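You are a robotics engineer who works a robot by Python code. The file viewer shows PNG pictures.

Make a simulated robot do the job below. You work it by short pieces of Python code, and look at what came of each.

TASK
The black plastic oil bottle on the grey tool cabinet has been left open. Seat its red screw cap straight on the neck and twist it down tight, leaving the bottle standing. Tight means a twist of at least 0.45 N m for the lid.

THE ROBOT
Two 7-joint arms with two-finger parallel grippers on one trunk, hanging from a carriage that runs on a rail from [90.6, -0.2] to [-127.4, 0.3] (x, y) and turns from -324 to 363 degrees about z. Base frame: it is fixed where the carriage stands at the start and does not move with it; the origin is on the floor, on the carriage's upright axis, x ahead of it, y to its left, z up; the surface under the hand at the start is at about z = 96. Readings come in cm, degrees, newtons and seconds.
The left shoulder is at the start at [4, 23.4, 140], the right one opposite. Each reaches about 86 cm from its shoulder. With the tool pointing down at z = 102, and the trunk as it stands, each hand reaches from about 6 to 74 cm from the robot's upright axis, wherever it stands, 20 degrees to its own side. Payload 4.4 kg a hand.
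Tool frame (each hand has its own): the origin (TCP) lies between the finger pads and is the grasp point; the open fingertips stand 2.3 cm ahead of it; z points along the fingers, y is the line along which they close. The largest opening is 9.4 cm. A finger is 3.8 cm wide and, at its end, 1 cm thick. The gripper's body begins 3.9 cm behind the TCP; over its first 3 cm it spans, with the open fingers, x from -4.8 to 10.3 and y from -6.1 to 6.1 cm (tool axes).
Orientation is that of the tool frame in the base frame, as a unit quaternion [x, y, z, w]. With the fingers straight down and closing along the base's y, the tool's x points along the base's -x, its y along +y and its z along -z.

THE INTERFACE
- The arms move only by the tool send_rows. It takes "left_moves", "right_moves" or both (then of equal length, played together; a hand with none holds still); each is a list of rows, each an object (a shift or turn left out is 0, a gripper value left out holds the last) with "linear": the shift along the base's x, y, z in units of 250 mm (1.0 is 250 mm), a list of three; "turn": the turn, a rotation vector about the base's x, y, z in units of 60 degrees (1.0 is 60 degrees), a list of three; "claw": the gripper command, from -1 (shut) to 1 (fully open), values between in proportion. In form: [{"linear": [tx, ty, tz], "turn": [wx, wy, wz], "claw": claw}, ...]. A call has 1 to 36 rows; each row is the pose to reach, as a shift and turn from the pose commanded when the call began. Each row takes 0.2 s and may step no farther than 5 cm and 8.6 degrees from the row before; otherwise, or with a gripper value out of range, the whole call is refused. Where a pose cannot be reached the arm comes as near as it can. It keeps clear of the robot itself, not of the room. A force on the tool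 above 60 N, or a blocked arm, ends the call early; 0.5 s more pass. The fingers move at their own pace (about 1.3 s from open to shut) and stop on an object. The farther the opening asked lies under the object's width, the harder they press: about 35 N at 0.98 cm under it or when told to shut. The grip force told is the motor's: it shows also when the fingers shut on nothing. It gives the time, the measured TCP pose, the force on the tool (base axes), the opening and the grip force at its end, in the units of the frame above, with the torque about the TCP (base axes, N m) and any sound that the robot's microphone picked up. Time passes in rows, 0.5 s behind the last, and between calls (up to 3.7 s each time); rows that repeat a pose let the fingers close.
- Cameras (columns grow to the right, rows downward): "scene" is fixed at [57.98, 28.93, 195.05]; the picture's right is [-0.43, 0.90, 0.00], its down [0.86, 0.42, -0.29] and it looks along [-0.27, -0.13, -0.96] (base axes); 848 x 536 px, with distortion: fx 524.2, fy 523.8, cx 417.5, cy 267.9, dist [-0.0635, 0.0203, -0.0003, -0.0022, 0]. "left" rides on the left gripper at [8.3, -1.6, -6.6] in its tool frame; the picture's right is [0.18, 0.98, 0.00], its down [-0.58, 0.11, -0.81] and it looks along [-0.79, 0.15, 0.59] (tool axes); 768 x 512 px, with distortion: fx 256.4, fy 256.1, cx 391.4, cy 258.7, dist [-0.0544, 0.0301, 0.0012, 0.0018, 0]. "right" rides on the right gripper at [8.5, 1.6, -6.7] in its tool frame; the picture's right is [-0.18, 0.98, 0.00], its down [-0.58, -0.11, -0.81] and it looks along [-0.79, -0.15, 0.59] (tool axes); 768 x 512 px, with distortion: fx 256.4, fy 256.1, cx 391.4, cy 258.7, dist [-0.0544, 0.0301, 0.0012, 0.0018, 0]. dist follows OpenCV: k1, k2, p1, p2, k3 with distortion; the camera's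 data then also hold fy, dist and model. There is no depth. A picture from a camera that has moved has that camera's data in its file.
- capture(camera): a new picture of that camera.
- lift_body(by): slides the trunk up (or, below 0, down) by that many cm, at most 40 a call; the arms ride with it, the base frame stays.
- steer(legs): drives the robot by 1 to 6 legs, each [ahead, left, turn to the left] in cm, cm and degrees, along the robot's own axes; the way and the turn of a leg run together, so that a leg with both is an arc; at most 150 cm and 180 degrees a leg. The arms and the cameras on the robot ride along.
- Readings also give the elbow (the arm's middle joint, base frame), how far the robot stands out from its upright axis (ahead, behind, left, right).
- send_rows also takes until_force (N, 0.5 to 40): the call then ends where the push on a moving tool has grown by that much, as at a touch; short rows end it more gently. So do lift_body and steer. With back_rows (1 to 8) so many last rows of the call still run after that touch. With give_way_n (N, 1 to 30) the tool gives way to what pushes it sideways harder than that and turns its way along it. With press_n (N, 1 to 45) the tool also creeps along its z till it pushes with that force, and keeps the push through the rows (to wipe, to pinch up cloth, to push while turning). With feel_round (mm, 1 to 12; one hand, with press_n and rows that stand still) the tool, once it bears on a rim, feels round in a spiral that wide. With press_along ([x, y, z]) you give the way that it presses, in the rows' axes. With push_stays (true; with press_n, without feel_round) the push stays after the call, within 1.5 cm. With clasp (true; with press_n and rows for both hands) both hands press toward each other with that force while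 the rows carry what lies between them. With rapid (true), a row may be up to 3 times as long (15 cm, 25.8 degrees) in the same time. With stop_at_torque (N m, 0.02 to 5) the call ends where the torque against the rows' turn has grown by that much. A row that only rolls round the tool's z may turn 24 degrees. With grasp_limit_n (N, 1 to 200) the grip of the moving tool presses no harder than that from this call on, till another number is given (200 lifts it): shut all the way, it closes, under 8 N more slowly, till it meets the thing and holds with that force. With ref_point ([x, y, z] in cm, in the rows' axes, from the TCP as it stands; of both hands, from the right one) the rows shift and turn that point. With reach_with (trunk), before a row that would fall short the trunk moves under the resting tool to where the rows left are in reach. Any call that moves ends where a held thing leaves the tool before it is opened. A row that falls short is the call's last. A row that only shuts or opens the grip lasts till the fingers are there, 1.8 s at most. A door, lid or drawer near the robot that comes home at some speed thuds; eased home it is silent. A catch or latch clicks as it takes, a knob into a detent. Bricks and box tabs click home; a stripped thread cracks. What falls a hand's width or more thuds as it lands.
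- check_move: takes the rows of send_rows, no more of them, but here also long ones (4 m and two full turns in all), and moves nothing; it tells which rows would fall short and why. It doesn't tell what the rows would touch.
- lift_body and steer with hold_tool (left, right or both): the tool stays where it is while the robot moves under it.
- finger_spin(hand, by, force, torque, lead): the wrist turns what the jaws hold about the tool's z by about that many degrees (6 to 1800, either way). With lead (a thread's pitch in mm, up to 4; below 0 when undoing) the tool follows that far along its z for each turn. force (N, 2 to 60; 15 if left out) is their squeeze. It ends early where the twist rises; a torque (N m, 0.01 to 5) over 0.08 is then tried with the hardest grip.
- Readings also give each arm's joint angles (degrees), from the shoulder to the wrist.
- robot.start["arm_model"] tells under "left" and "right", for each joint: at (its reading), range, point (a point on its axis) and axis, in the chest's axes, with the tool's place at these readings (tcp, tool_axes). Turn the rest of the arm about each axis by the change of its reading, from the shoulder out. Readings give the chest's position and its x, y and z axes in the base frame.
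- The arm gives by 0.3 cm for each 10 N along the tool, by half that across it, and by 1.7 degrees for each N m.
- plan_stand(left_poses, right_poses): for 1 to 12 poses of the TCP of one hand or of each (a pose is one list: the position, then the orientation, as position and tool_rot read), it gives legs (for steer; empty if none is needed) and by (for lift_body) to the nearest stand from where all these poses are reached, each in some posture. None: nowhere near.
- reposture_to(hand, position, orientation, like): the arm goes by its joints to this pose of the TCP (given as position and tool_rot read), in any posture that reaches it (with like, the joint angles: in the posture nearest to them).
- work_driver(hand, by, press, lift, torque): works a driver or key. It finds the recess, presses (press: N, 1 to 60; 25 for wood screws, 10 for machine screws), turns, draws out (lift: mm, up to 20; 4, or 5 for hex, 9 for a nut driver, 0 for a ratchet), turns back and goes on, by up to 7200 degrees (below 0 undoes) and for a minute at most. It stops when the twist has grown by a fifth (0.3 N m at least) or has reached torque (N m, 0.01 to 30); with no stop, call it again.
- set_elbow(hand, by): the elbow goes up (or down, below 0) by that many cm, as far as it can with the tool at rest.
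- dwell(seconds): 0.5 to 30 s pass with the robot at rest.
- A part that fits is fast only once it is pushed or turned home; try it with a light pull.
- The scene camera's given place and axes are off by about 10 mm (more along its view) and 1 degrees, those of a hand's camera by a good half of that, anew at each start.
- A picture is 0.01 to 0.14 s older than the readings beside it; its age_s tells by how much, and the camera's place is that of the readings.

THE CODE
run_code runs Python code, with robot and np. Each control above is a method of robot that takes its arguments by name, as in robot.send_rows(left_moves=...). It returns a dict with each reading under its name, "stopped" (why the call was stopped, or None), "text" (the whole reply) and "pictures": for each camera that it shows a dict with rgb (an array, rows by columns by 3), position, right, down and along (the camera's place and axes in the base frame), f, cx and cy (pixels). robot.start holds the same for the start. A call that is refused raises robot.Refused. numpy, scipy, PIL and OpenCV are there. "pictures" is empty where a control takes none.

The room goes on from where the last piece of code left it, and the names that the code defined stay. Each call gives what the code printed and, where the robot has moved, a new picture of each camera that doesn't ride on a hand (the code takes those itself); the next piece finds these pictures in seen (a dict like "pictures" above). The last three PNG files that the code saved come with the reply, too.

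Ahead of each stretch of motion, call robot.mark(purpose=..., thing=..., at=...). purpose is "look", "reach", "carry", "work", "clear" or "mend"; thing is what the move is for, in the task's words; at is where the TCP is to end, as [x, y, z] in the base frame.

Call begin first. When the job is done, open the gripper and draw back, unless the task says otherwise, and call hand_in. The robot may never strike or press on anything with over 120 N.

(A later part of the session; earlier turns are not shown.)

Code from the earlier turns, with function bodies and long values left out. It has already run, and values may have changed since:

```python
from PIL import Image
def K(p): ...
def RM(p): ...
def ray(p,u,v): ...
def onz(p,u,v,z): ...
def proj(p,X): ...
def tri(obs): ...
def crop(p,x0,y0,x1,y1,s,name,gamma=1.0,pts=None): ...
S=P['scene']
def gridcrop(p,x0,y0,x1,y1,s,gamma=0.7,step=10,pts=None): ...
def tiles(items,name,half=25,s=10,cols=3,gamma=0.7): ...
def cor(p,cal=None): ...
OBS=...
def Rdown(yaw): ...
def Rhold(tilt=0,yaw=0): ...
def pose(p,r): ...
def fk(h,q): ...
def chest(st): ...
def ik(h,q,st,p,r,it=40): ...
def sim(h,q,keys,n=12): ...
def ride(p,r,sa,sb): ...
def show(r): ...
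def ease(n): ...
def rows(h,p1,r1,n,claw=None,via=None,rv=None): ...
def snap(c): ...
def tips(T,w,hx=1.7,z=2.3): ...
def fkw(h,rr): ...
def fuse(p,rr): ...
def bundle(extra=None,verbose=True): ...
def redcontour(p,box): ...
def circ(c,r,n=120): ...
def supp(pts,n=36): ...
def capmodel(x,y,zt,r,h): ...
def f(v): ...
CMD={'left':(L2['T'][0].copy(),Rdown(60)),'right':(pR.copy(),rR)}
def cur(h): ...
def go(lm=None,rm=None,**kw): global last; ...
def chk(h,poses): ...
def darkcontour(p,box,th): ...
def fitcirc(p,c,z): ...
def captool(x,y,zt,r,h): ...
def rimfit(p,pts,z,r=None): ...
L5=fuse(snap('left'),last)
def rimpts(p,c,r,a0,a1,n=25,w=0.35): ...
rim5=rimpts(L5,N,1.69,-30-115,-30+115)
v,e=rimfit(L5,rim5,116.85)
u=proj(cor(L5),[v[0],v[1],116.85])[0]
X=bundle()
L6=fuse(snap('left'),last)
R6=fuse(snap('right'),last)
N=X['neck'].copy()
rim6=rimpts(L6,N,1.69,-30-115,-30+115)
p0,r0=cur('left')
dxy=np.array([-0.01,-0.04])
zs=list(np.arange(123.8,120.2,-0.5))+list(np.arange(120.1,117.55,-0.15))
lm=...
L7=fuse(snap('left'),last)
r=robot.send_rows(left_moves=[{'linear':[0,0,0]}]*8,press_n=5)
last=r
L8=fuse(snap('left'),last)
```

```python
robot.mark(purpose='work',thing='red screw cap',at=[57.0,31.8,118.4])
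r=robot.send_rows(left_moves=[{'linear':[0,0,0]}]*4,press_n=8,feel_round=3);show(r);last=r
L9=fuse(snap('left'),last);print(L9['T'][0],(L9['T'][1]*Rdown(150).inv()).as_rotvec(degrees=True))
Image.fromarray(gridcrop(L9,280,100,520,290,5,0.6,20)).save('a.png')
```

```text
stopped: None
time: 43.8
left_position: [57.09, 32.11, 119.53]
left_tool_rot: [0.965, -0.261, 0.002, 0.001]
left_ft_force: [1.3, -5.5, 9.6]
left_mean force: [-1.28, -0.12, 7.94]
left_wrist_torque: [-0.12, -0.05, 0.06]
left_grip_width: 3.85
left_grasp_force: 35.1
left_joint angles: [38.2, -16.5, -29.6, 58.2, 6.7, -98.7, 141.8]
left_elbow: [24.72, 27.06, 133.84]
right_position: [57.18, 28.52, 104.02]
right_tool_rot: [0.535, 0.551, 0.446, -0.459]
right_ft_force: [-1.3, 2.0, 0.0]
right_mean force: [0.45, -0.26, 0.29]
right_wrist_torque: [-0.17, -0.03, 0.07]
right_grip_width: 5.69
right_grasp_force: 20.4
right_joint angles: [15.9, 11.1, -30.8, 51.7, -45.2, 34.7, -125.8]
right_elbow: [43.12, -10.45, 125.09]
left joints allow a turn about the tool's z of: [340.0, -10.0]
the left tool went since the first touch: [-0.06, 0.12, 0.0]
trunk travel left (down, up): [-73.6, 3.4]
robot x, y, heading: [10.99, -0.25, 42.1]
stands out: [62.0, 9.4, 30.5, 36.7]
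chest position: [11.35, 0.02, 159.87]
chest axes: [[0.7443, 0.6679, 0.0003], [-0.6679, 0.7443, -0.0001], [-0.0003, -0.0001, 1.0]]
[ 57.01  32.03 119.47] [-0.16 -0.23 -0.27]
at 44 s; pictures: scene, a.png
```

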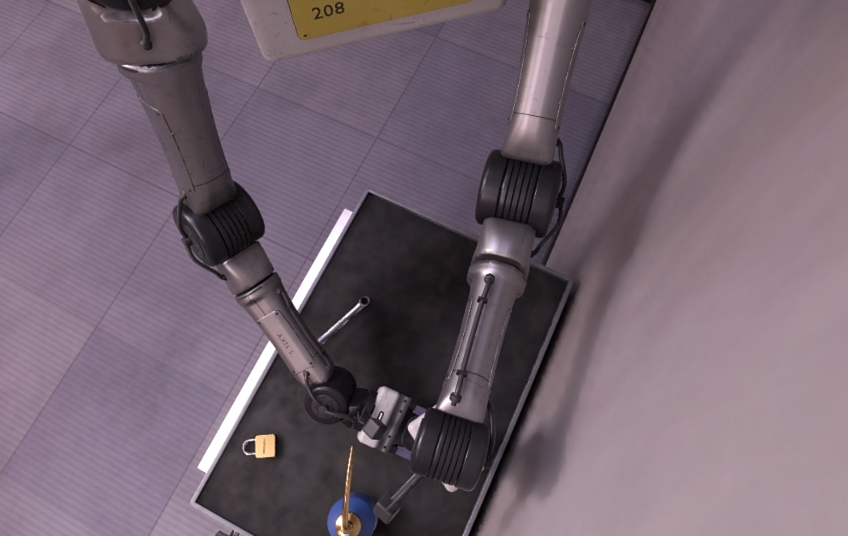

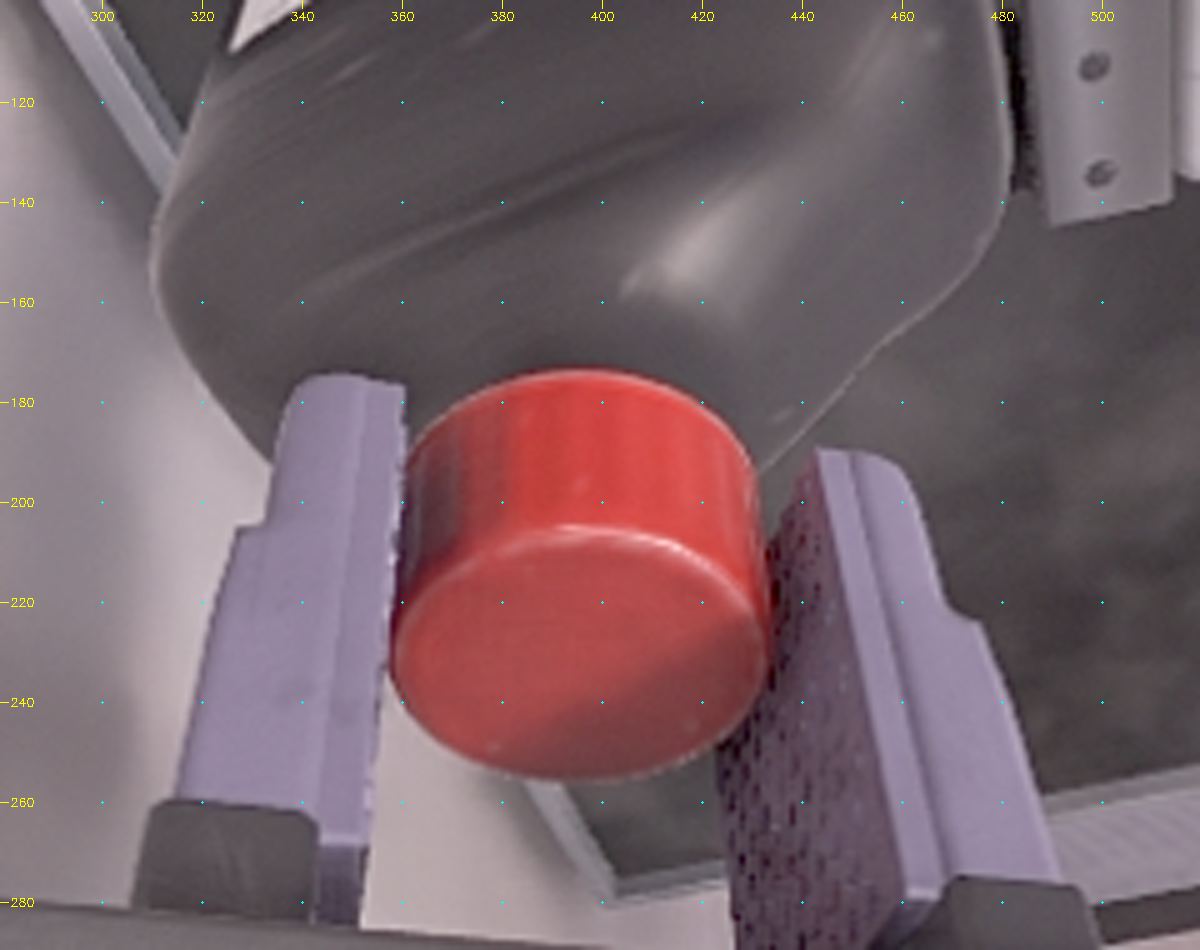

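```python
sim('left',last['left_joint angles'],[((11.3,42,160),[57,31.8,119.4],Rdown(150)),((11.3,42,160),[57,31.8,119.4],Rdown(55)),((11.3,42,160),[57,31.8,119.2],Rdown(-40))])
ang=np.linspace(0,190,24)[1:]
lm=[{'linear':[0,float(-0.28/25*min(1,(i+1)/2)),0],'turn':[0,0,float(-a/60)]} for i,a in enumerate(ang)]
robot.mark(purpose='work',thing='red screw cap',at=[57.0,31.8,119.2])
r=robot.send_rows(left_moves=lm,press_n=6,stop_at_torque=0.3);show(r);last=r
def yawof(q):
    x=q.apply([1,0,0]);return (np.degrees(np.arctan2(x[1],x[0]))%360)-180
def state(name='a.png'):
    p=fuse(snap('left'),last);print('TCP',p['T'][0],'yaw',round(yawof(p['T'][1]),1),'z axis',np.degrees(p['T'][1].apply([0,0,1])[:2]))
    Image.fromarray(gridcrop(p,200,0,600,300,3,0.6,20)).save(name);return p
L10=state()
```

```text
left [ 57.   31.8 119.4] q [ 45.  -9. -49.  58.  28. -95.  59.] err 0.000 elbow [ 24.  32. 136.] max y 32
  left [ 57.   31.8 119.2] q [ 53.  -4. -66.  57.  45. -89. -28.] err 0.000 elbow [ 25.  36. 138.] max y 36
stopped: None
time: 48.9
left_position: [56.87, 31.91, 119.32]
left_tool_rot: [0.342, 0.94, 0.0, 0.002]
left_ft_force: [3.5, -0.7, 5.5]
left_wrist_torque: [0.02, 0.01, 0.02]
left_grip_width: 3.85
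left_grasp_force: 34.8
left_joint angles: [51.1, -4.1, -63.3, 58.4, 42.6, -89.9, -29.1]
left_elbow: [24.29, 36.08, 137.9]
right_position: [57.13, 28.48, 104.01]
right_tool_rot: [0.533, 0.552, 0.448, -0.459]
right_ft_force: [-2.6, -0.2, 1.3]
right_wrist_torque: [-0.07, -0.24, 0.06]
right_grip_width: 5.67
right_grasp_force: 20.1
right_joint angles: [15.7, 11.1, -30.7, 51.8, -45.2, 34.8, -126.2]
right_elbow: [42.97, -10.59, 124.81]
left joints allow a turn about the tool's z of: [150.0, -180.0]
trunk travel left (down, up): [-73.6, 3.4]
robot x, y, heading: [10.99, -0.24, 42.1]
stands out: [60.6, 9.4, 29.7, 36.7]
chest position: [11.35, 0.02, 159.87]
chest axes: [[0.7443, 0.6679, 0.0002], [-0.6679, 0.7443, -0.0001], [-0.0002, -0.0001, 1.0]]
TCP [ 56.96  31.86 119.24] yaw -40.0 z axis [ 0.21 -0.07]
at 49 s; pictures: scene, a.png
```

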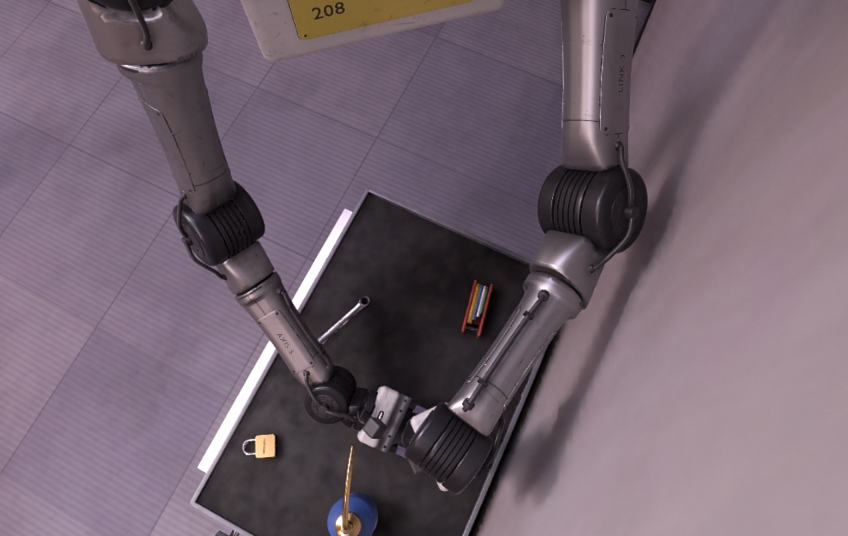

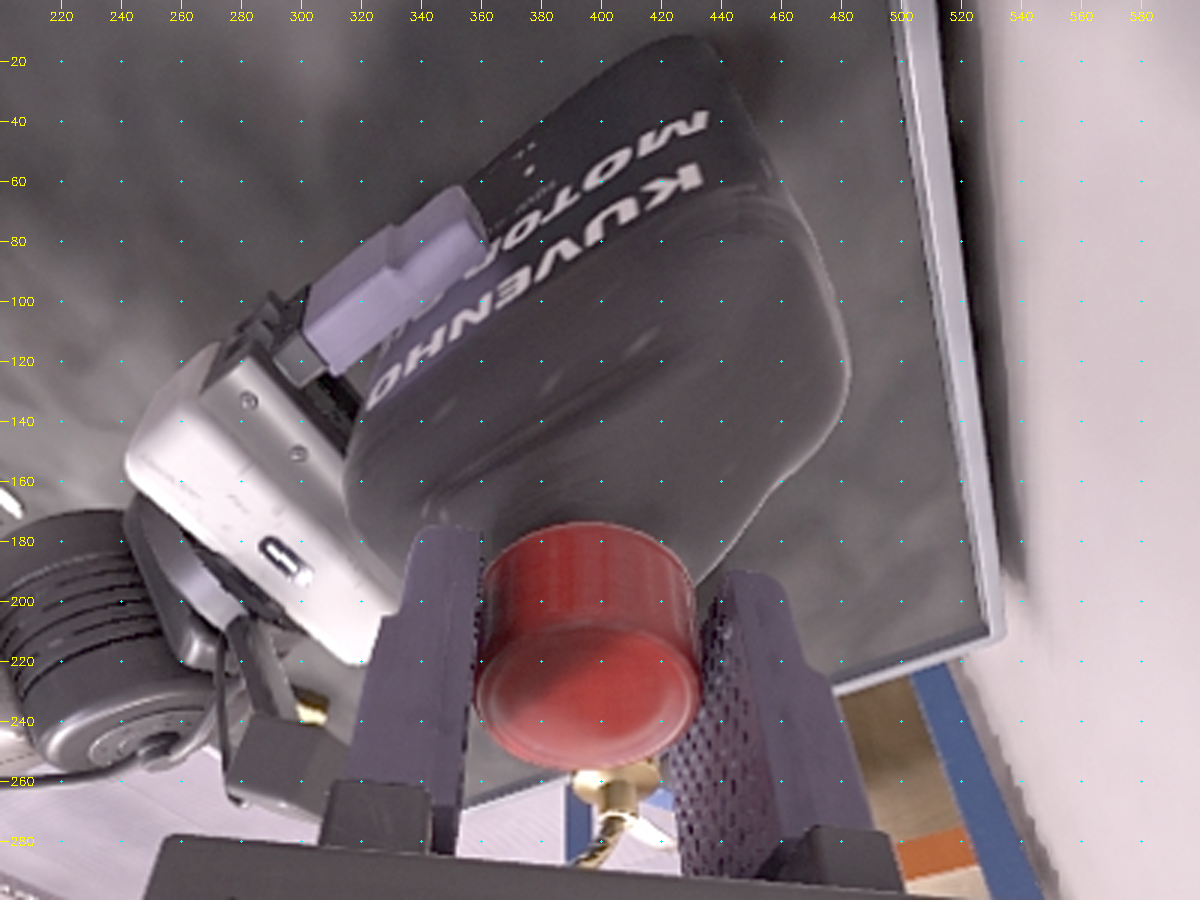

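```python
def back(total,shift,n=10):
    sh=[float(a/25) for a in shift]
    m=[{'claw':0.15},{'linear':sh,'turn':[0,0,7/60]}]
    m+=[{'linear':sh,'turn':[0,0,float(a/60)]} for a in np.linspace(7,total-6,n)[1:]]
    m+=[{'linear':sh,'turn':[0,0,total/60]},{'linear':sh,'turn':[0,0,total/60],'claw':-1}]
    return m
robot.mark(purpose='work',thing='red screw cap',at=[57.0,31.8,119.2])
r=robot.send_rows(left_moves=back(190,[0.08,-0.03,0.13]));show(r);last=r
L11=state()
```

```text
stopped: None
time: 54.3
left_position: [56.96, 31.84, 119.19]
left_tool_rot: [0.966, -0.257, 0.001, 0.001]
left_ft_force: [1.6, 1.2, 1.1]
left_wrist_torque: [-0.02, 0.03, 0.05]
left_grip_width: 3.85
left_grasp_force: 34.9
left_joint angles: [38.0, -16.6, -29.5, 57.8, 6.4, -98.4, 142.2]
left_elbow: [24.28, 27.31, 133.36]
right_position: [57.21, 28.51, 104.19]
right_tool_rot: [0.533, 0.551, 0.447, -0.461]
right_ft_force: [-1.9, -0.6, -0.6]
right_wrist_torque: [-0.1, 0.01, 0.05]
right_grip_width: 5.67
right_grasp_force: 20.5
right_joint angles: [15.7, 11.0, -30.5, 51.7, -45.1, 35.0, -126.2]
right_elbow: [42.97, -10.59, 124.81]
left joints allow a turn about the tool's z of: [340.0, -10.0]
trunk travel left (down, up): [-73.6, 3.4]
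robot x, y, heading: [10.99, -0.24, 42.1]
stands out: [62.0, 9.4, 30.6, 36.7]
chest position: [11.34, 0.03, 159.87]
chest axes: [[0.7443, 0.6679, 0.0002], [-0.6679, 0.7443, 0.0], [-0.0002, -0.0001, 1.0]]
TCP [ 56.96  31.84 119.11] yaw 150.2 z axis [ 0.03 -0.14]
at 54 s; pictures: scene, a.png
```

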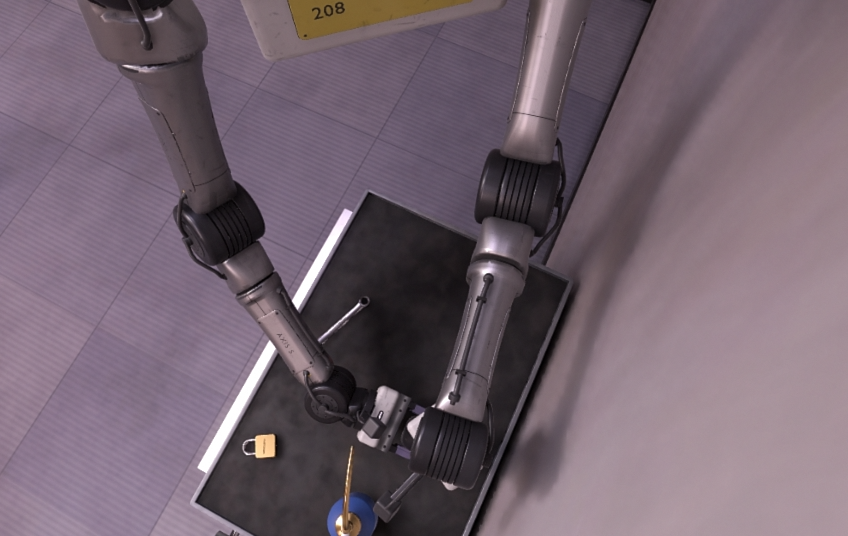

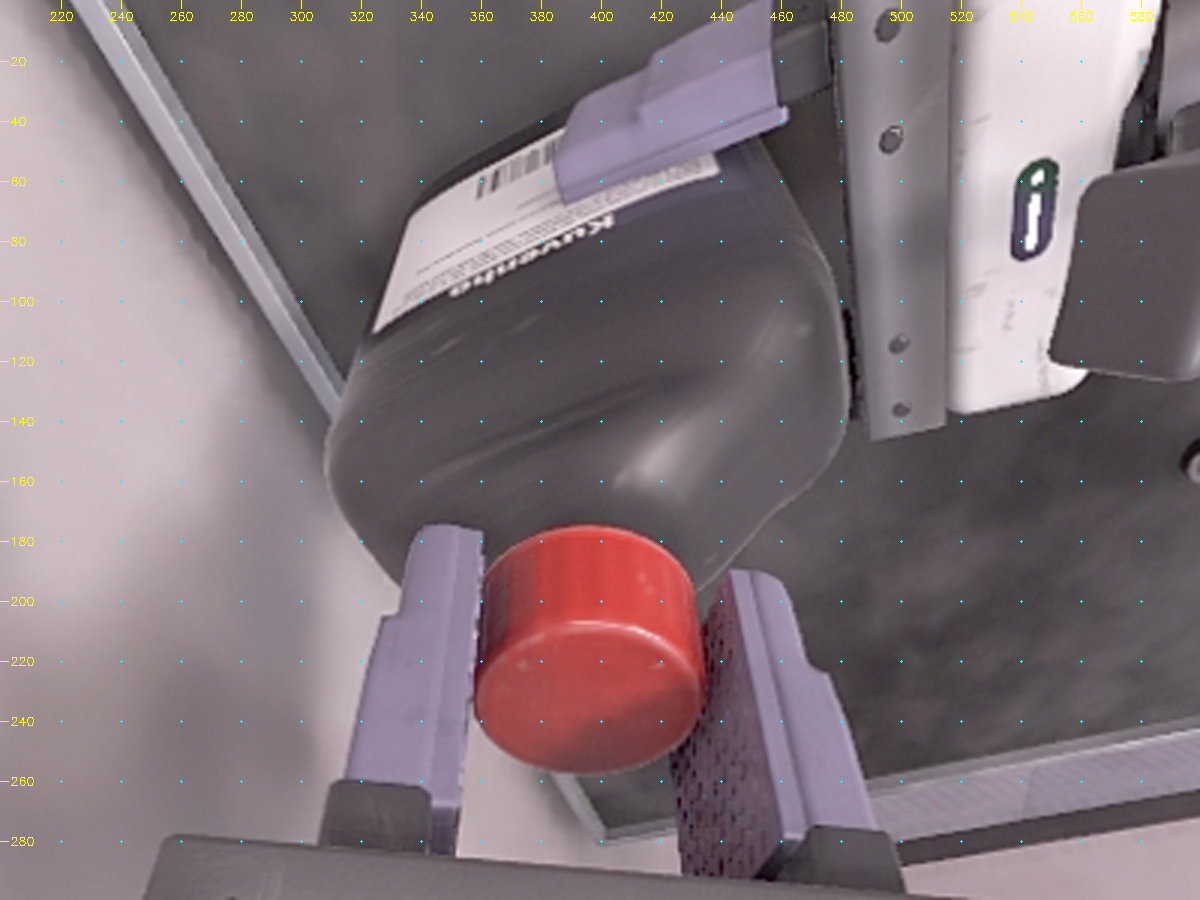

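```python
def stroke(total,n,shift=(0,0)):
    return [{'linear':[float(shift[0]/25),float(shift[1]/25),0],'turn':[0,0,float(-a/60)]} for a in np.linspace(0,total,n+1)[1:]]
robot.mark(purpose='work',thing='red screw cap',at=[57.0,31.85,118.9])
r=robot.send_rows(left_moves=stroke(185,28,(0.05,0.02)),press_n=5,stop_at_torque=0.3);show(r);last=r
L12=state()
```

```text
stopped: stopped in row 11 (left hand): the torque grew by the amount asked; the commanded pose is now the measured one
time: 57.0
left_position: [56.98, 31.95, 119.11]
left_tool_rot: [-0.688, 0.726, 0.001, -0.001]
left_ft_force: [-1.1, -0.4, 0.9]
left_wrist_torque: [-0.02, 0.08, -0.34]
left_grip_width: 3.85
left_grasp_force: 34.9
left_joint angles: [41.9, -11.7, -41.1, 57.3, 19.0, -96.7, 85.9]
left_elbow: [24.23, 30.04, 134.81]
right_position: [57.2, 28.48, 104.19]
right_tool_rot: [0.532, 0.552, 0.445, -0.462]
right_ft_force: [0.4, -0.1, 0.2]
right_wrist_torque: [0.15, 0.04, 0.34]
right_grip_width: 5.67
right_grasp_force: 20.4
right_joint angles: [15.8, 11.1, -30.7, 51.6, -45.1, 35.2, -126.0]
right_elbow: [43.29, -10.45, 125.0]
left joints allow a turn about the tool's z of: [280.0, -60.0]
trunk travel left (down, up): [-73.6, 3.4]
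robot x, y, heading: [10.99, -0.24, 42.1]
stands out: [60.8, 9.4, 30.2, 36.7]
chest position: [11.33, 0.01, 159.86]
chest axes: [[0.7443, 0.6679, -0.0001], [-0.6679, 0.7443, 0.0], [0.0001, 0.0001, 1.0]]
stopped in row 11 (left hand): the torque grew by the amount asked; the commanded pose is now the measured one
TCP [ 57.    31.9  119.01] yaw 86.9 z axis [-0.18  0.02]
at 57 s; pictures: scene, a.png
```

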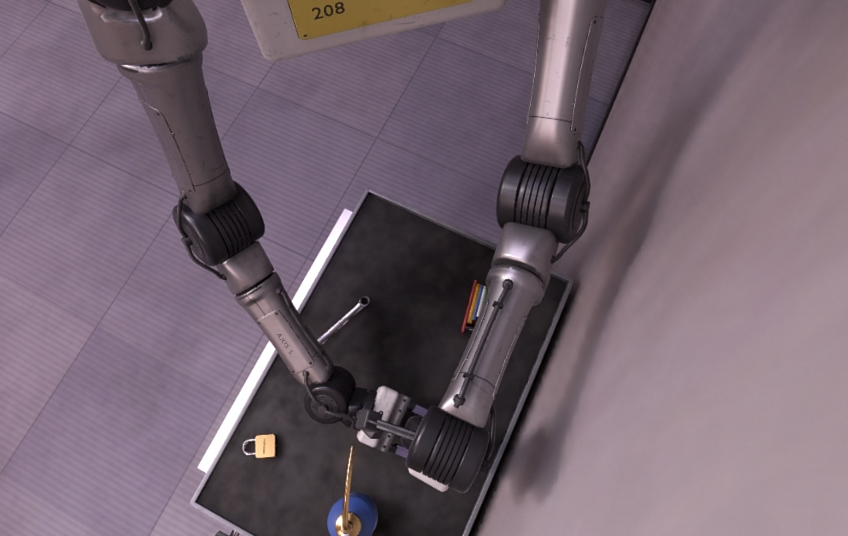

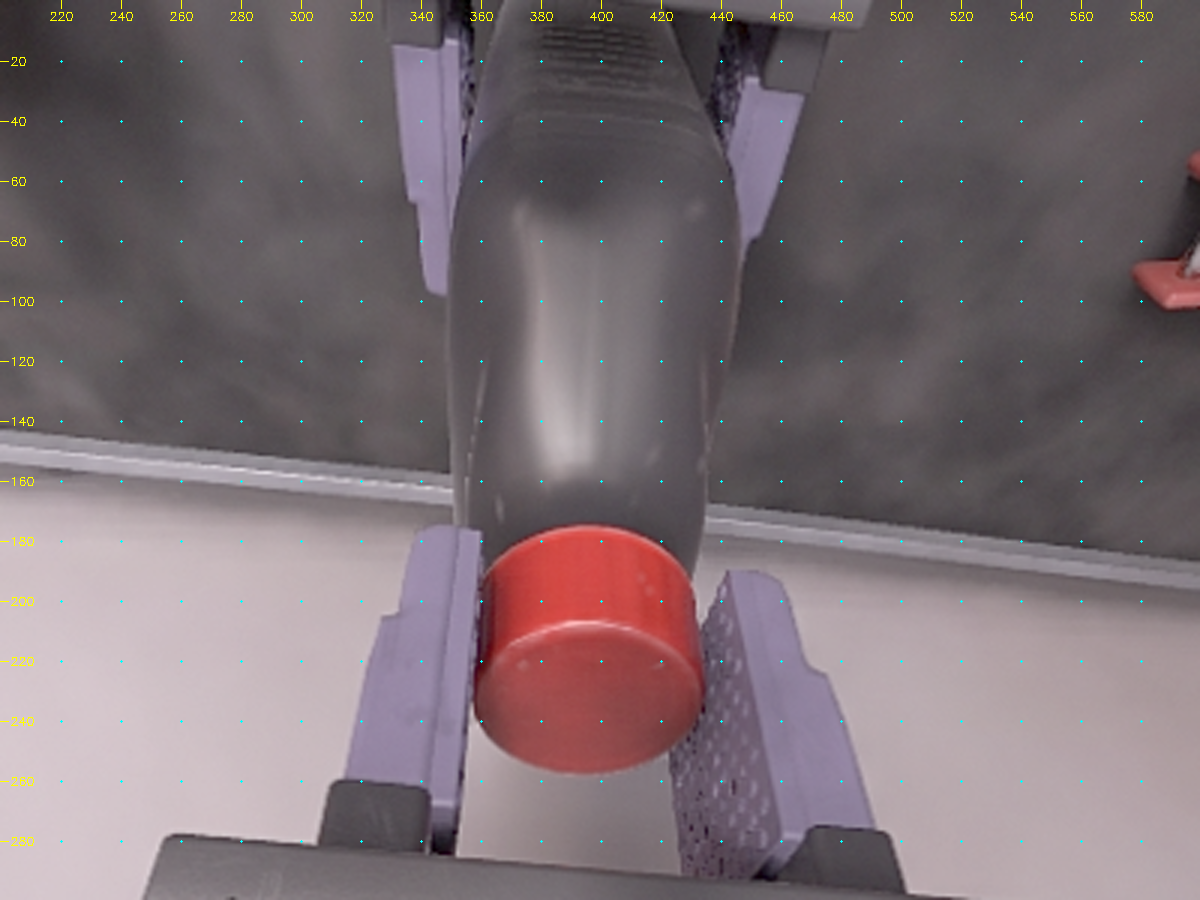

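```python
robot.mark(purpose='work',thing='red screw cap',at=[57.0,31.85,119.0])
m=stroke(7,5);m+=[dict(m[-1])]
r=robot.send_rows(left_moves=m,press_n=4,stop_at_torque=1.0);show(r);last=r
L13=state()
```

```text
stopped: None
time: 59.1
left_position: [57.09, 31.93, 119.09]
left_tool_rot: [-0.653, 0.757, 0.001, -0.001]
left_ft_force: [0.2, -1.6, 5.0]
left_wrist_torque: [-0.02, 0.07, 0.54]
left_grip_width: 3.85
left_grasp_force: 34.9
left_joint angles: [42.4, -11.5, -42.0, 56.9, 20.1, -96.4, 81.0]
left_elbow: [24.43, 30.64, 134.48]
right_position: [57.2, 28.51, 104.19]
right_tool_rot: [0.539, 0.545, 0.452, -0.457]
right_ft_force: [-1.6, -1.0, -0.1]
right_wrist_torque: [0.05, 0.03, -0.49]
right_grip_width: 5.67
right_grasp_force: 19.8
right_joint angles: [15.2, 10.7, -29.9, 52.3, -44.9, 34.0, -126.5]
right_elbow: [42.94, -10.51, 124.8]
left joints allow a turn about the tool's z of: [270.0, -70.0]
trunk travel left (down, up): [-73.6, 3.4]
robot x, y, heading: [10.99, -0.24, 42.1]
stands out: [60.9, 9.4, 30.2, 36.5]
chest position: [11.33, 0.02, 159.87]
chest axes: [[0.7443, 0.6679, 0.0001], [-0.6679, 0.7443, 0.0], [0.0, -0.0001, 1.0]]
TCP [ 57.07  31.85 119.02] yaw 81.5 z axis [-0.21  0.02]
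at 59 s; pictures: scene, a.png
```

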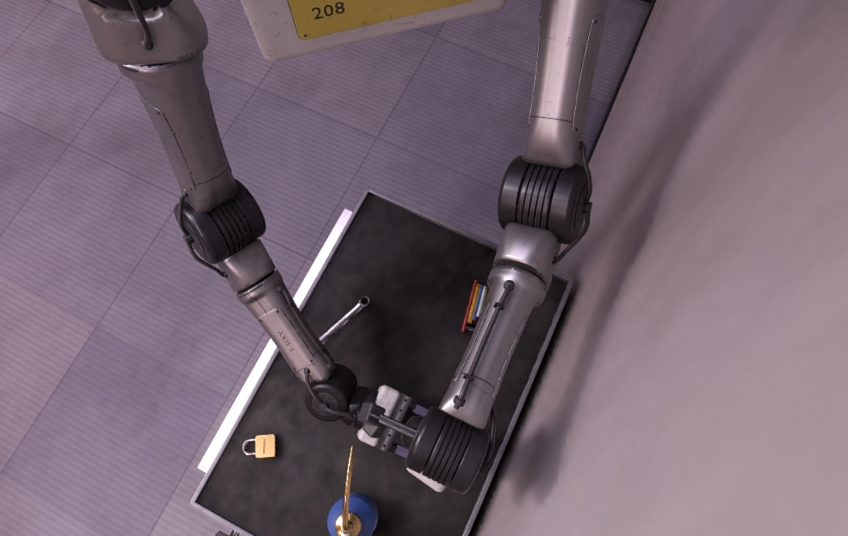

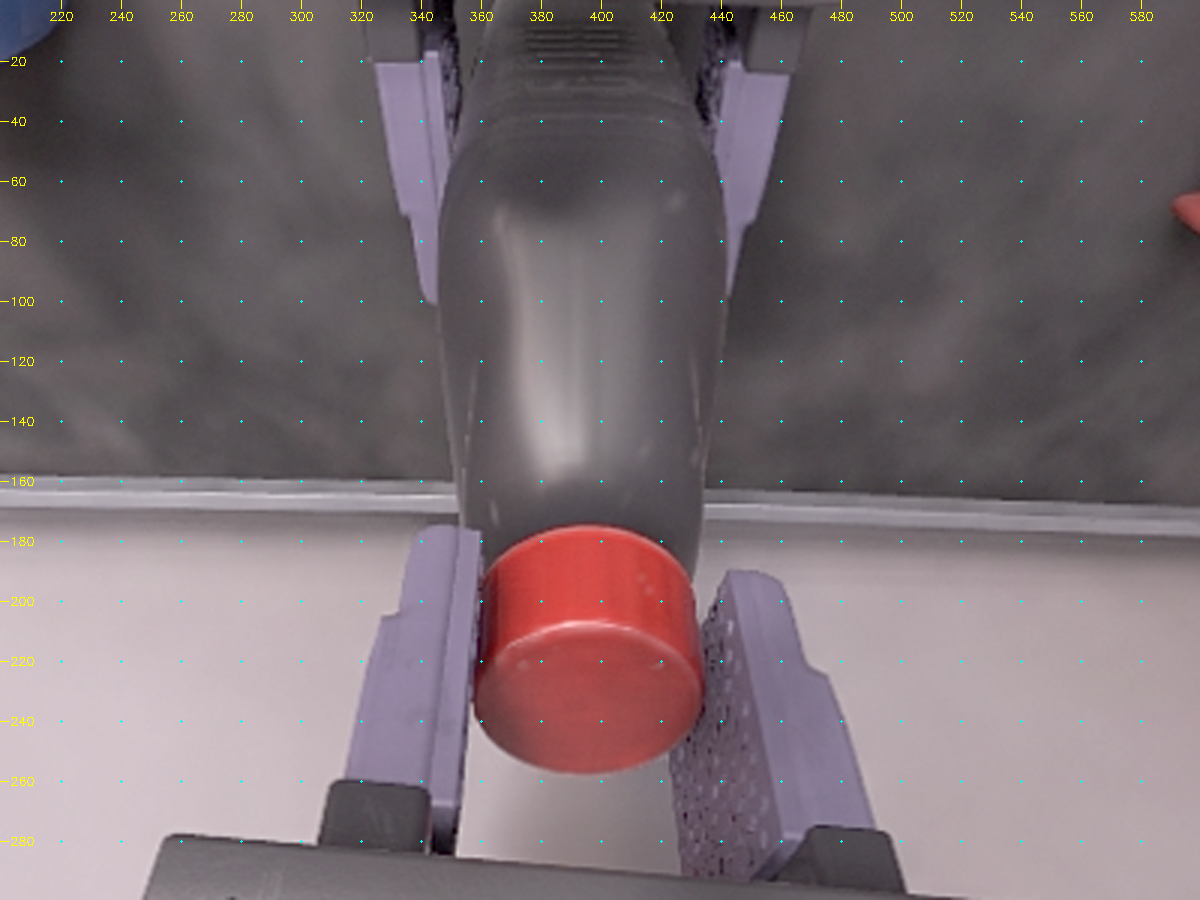

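```python
robot.mark(purpose='work',thing='red screw cap',at=[57.0,31.85,119.0])
m=stroke(4.5,4);m+=[dict(m[-1])]
r=robot.send_rows(left_moves=m,press_n=4,stop_at_torque=0.3);show(r);last=r
L14=state()
```

```text
stopped: None
time: 60.5
left_position: [57.05, 31.92, 119.1]
left_tool_rot: [-0.625, 0.781, 0.001, 0.0]
left_ft_force: [1.2, 0.3, 3.8]
left_wrist_torque: [0.0, 0.01, 0.66]
left_grip_width: 3.85
left_grasp_force: 34.8
left_joint angles: [42.5, -11.1, -42.8, 57.2, 20.8, -96.2, 77.4]
left_elbow: [24.53, 30.6, 134.56]
right_position: [57.18, 28.51, 104.19]
right_tool_rot: [0.538, 0.544, 0.453, -0.456]
right_ft_force: [-2.8, -1.0, 0.6]
right_wrist_torque: [0.02, 0.0, -0.54]
right_grip_width: 5.67
right_grasp_force: 19.9
right_joint angles: [15.1, 10.7, -29.9, 52.4, -44.9, 33.8, -126.6]
right_elbow: [42.6, -10.66, 124.93]
left joints allow a turn about the tool's z of: [270.0, -70.0]
trunk travel left (down, up): [-73.6, 3.4]
robot x, y, heading: [10.99, -0.24, 42.1]
stands out: [60.8, 9.4, 30.2, 36.5]
chest position: [11.33, 0.02, 159.86]
chest axes: [[0.7443, 0.6679, 0.0001], [-0.6679, 0.7443, 0.0], [0.0, -0.0001, 1.0]]
TCP [ 57.03  31.87 119.02] yaw 77.4 z axis [-0.14  0.14]
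at 60 s; pictures: scene, a.png
```

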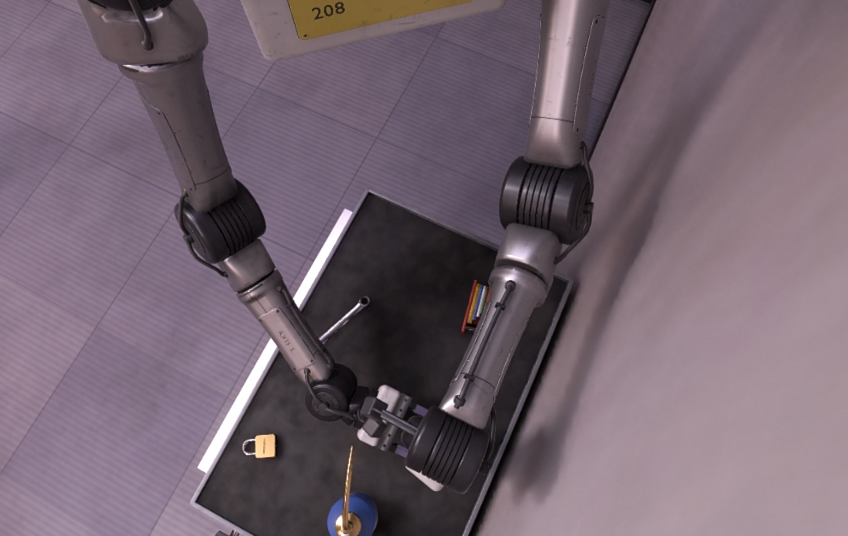

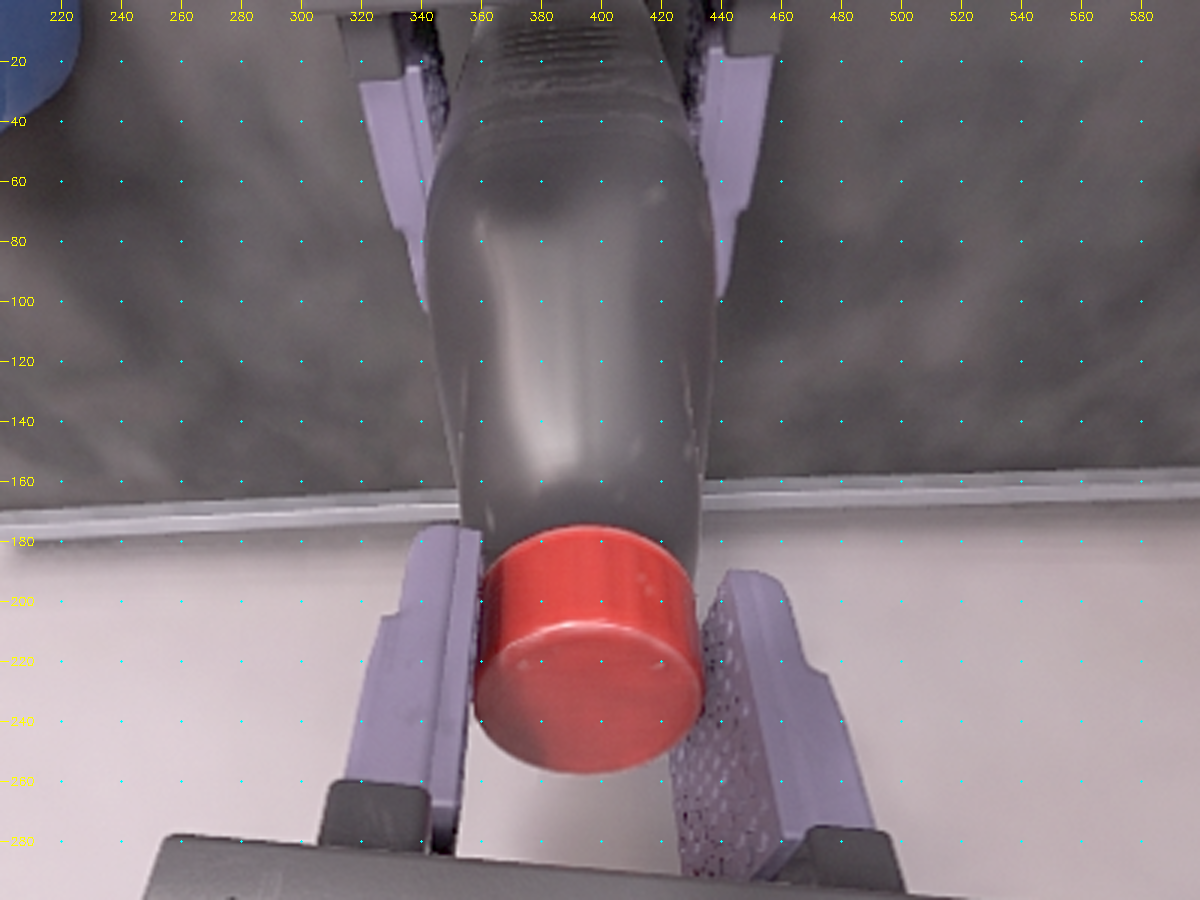

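```python
CMD['left']=(L14['T'][0]-[0,0,0.1],L14['T'][1])
st=(11.3,42,160)
sim('left',last['left_joint angles'],[(st,*CMD['left']),(st,[57,31.8,123],CMD['left'][1]),(st,[54,25,126],CMD['left'][1])])
lm=rows('left',[54,25,126],CMD['left'][1],11,claw=1,via=[57.03,31.87,126],rv=[0,0,0])
rm=rows('right',[57.5,11,107],CMD['right'][1],11,claw=1,via=[57.45,17,104.5],rv=[0,0,0])
lm=[{'claw':1},{'claw':1}]+lm; rm=[{'claw':-1},{'claw':1}]+rm
t=robot.check_move(left_moves=lm,right_moves=rm)['text'];print(t)
assert t.startswith('every')
robot.mark(purpose='clear',thing='red screw cap',at=[54,25,126])
r=robot.send_rows(left_moves=[{'claw':1}]);print(r['stopped'],r['left_grip_width'],r['right_wrist_torque'])
robot.mark(purpose='clear',thing='black plastic oil bottle',at=[57.5,11,107])
r=robot.send_rows(right_moves=[{'claw':1}]);print(r['stopped'],r['right_grip_width'])
assert r['right_grip_width']>8.5 and r['left_grip_width']>8.5
r=go(lm[2:],rm[2:])
L15=fuse(snap('left'),last);R15=fuse(snap('right'),last)
Image.fromarray(gridcrop(L15,0,0,768,512,2,0.7,50)).save('a.png');Image.fromarray(gridcrop(R15,0,0,768,512,2,0.7,50)).save('b.png')
```

```text
left [ 57.   31.8 123. ] q [  44.  -11.  -42.   63.   22. -102.   79.] err 0.000 elbow [ 25.  31. 135.] max y 31
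  left [ 54  25 126] q [  38.  -12.  -45.   78.   20. -112.   86.] err 0.000 elbow [ 23.  29. 133.] max y 31
every row is in reach
None 9.38 [0.06, 0.03, -0.08]
None 9.41
stopped: None
time: 65.3
left_position: [54.04, 25.11, 126.11]
left_tool_rot: [-0.615, 0.789, 0.003, -0.002]
left_ft_force: [1.0, 0.5, -0.2]
left_wrist_torque: [-0.02, 0.01, 0.0]
left_grip_width: 9.38
left_grasp_force: 0.0
left_joint angles: [43.1, -7.3, -53.6, 78.2, 31.4, -109.1, 92.5]
left_elbow: [23.26, 32.29, 134.46]
right_position: [57.43, 11.03, 106.92]
right_tool_rot: [0.535, 0.549, 0.449, -0.459]
right_ft_force: [-0.7, 0.2, -0.5]
right_wrist_torque: [0.0, 0.0, -0.03]
right_grip_width: 9.41
right_grasp_force: 0.1
right_joint angles: [-5.0, 30.0, -23.9, 78.9, -41.3, 35.4, -121.6]
right_elbow: [41.68, -27.96, 126.86]
left joints allow a turn about the tool's z of: [280.0, -70.0]
right joints allow a turn about the tool's z of: [360.0, -60.0]
trunk travel left (down, up): [-73.6, 3.4]
robot x, y, heading: [10.99, -0.25, 42.1]
stands out: [53.8, 9.4, 29.8, 48.8]
chest position: [11.33, 0.02, 159.85]
chest axes: [[0.7443, 0.6679, 0.0], [-0.6679, 0.7443, 0.0001], [0.0, -0.0001, 1.0]]
at 65 s; pictures: scene, a.png, b.png
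```

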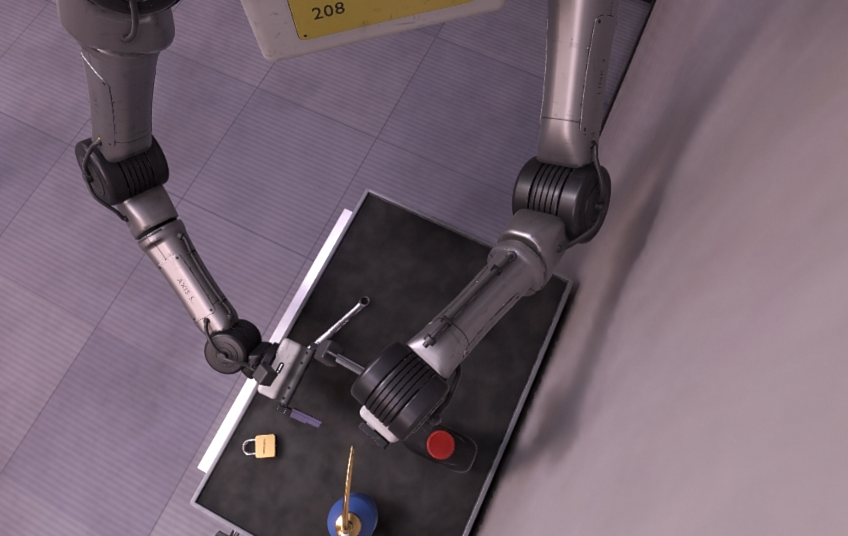

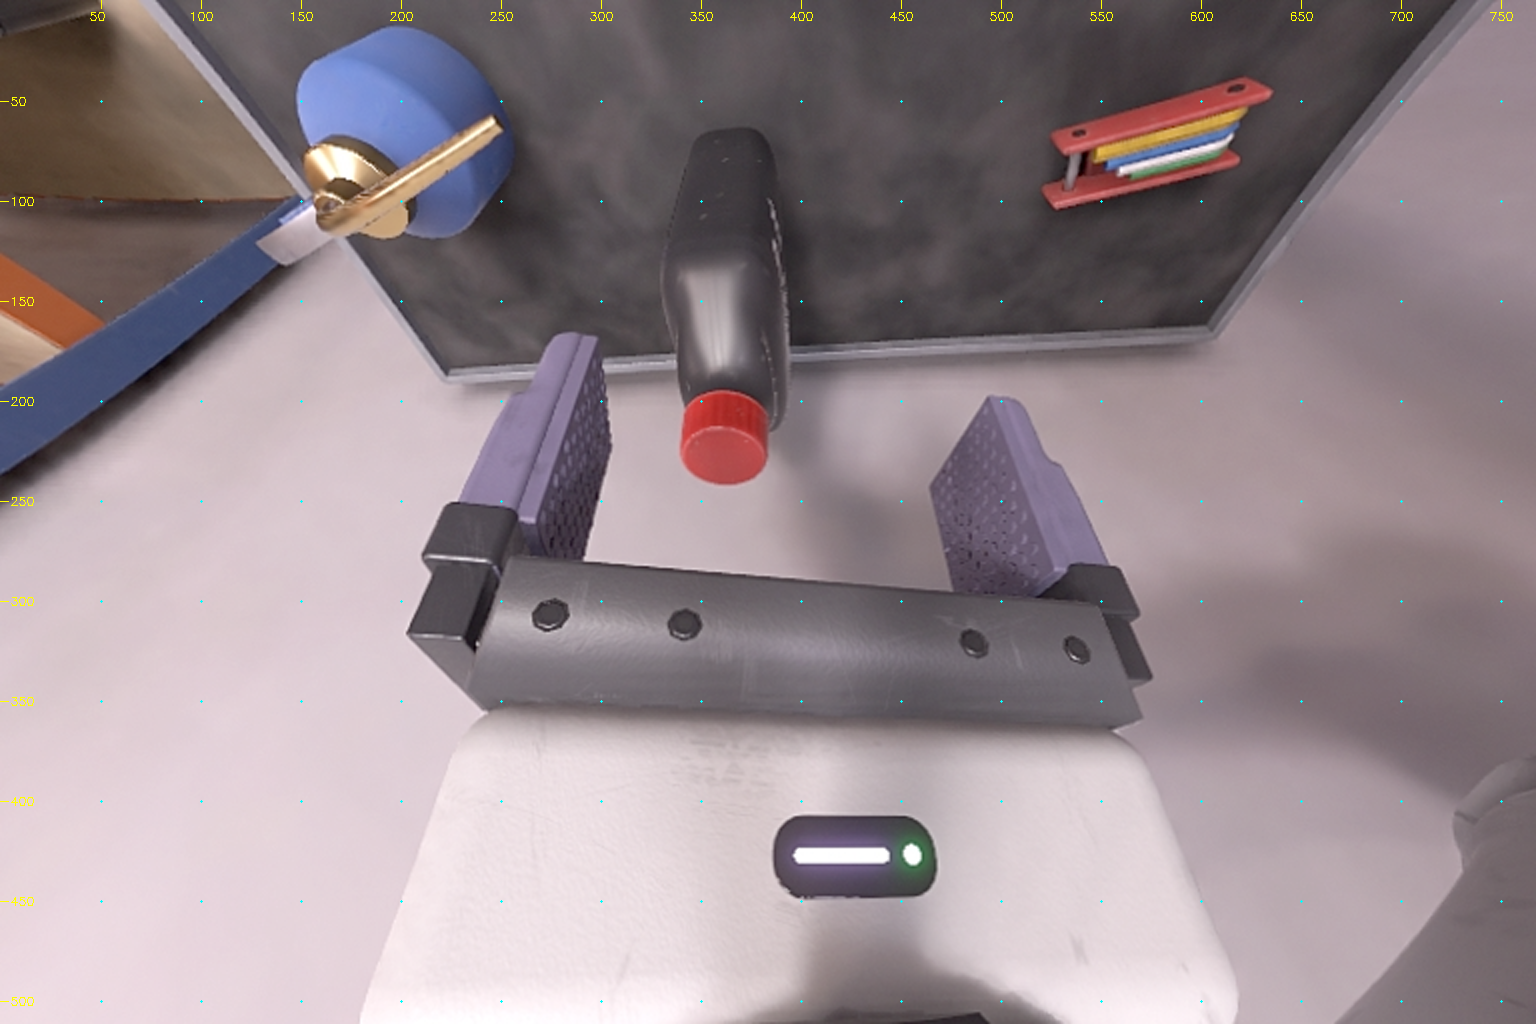

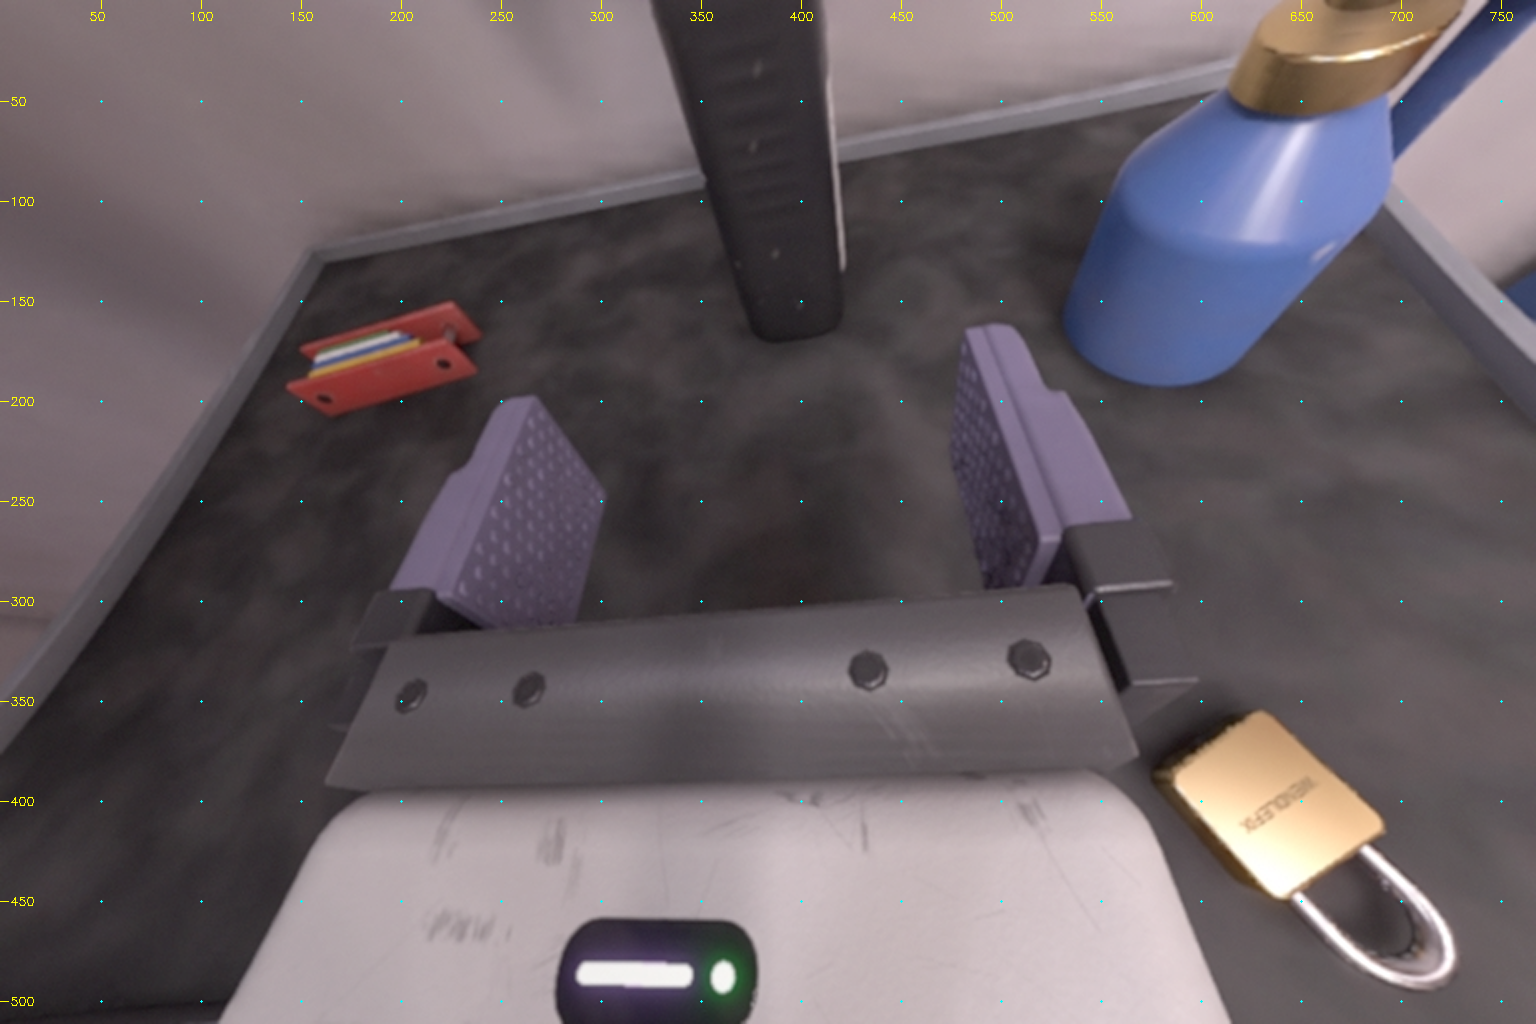

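```python
pts=proj(cor(L15),np.vstack([circ([57.01,31.82,118.3],1.93,40),circ([57.01,31.82,116.2],1.97,40)]))
Image.fromarray(gridcrop(L15,320,165,410,255,10,0.7,pts=pts)).save('a.png')
S2=snap('scene')
Image.fromarray(np.hstack([gridcrop(S,390,400,490,490,7,0.5),gridcrop(S2,390,400,490,490,7,0.5)])).save('b.png')
```

```text
at 65 s; pictures: a.png, b.png
```

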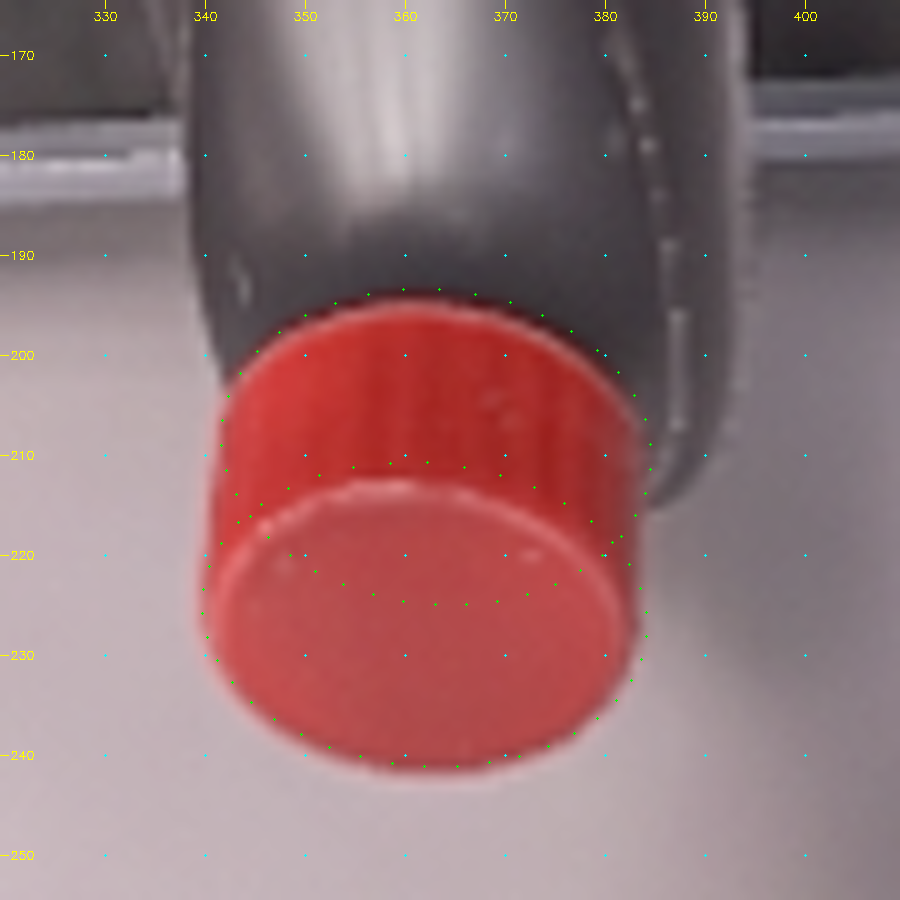

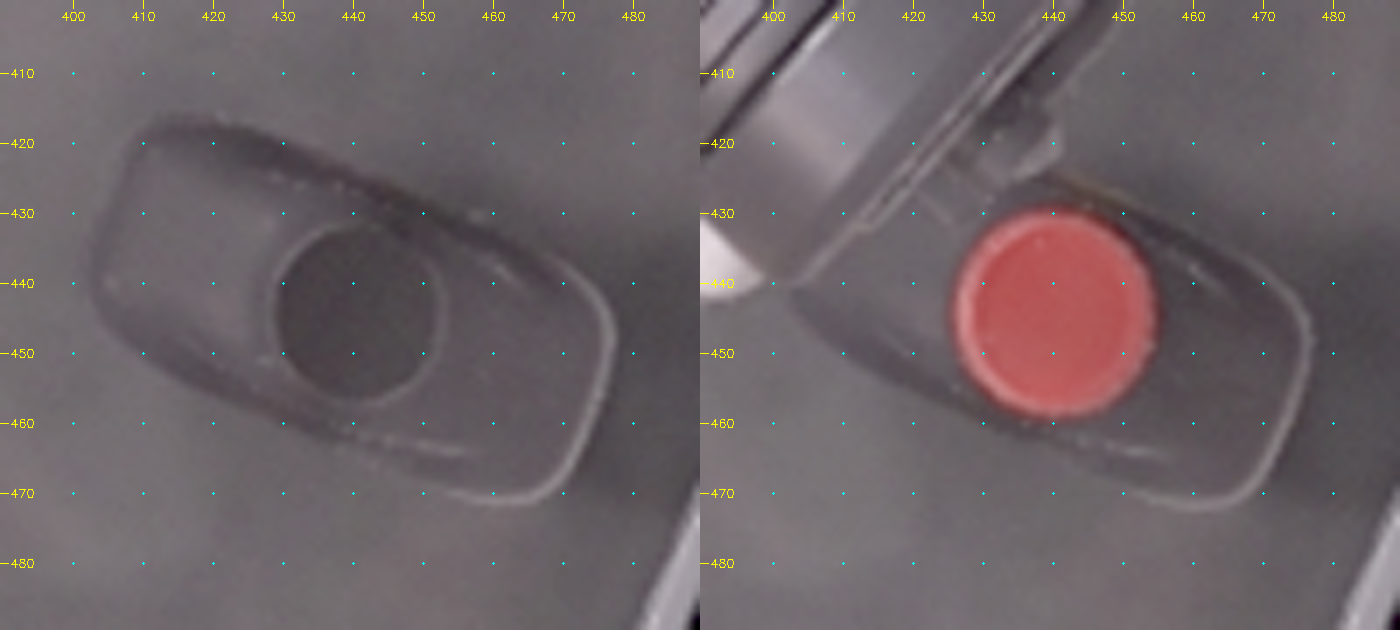

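Request:
hand_in()

```text
Handed in.
```

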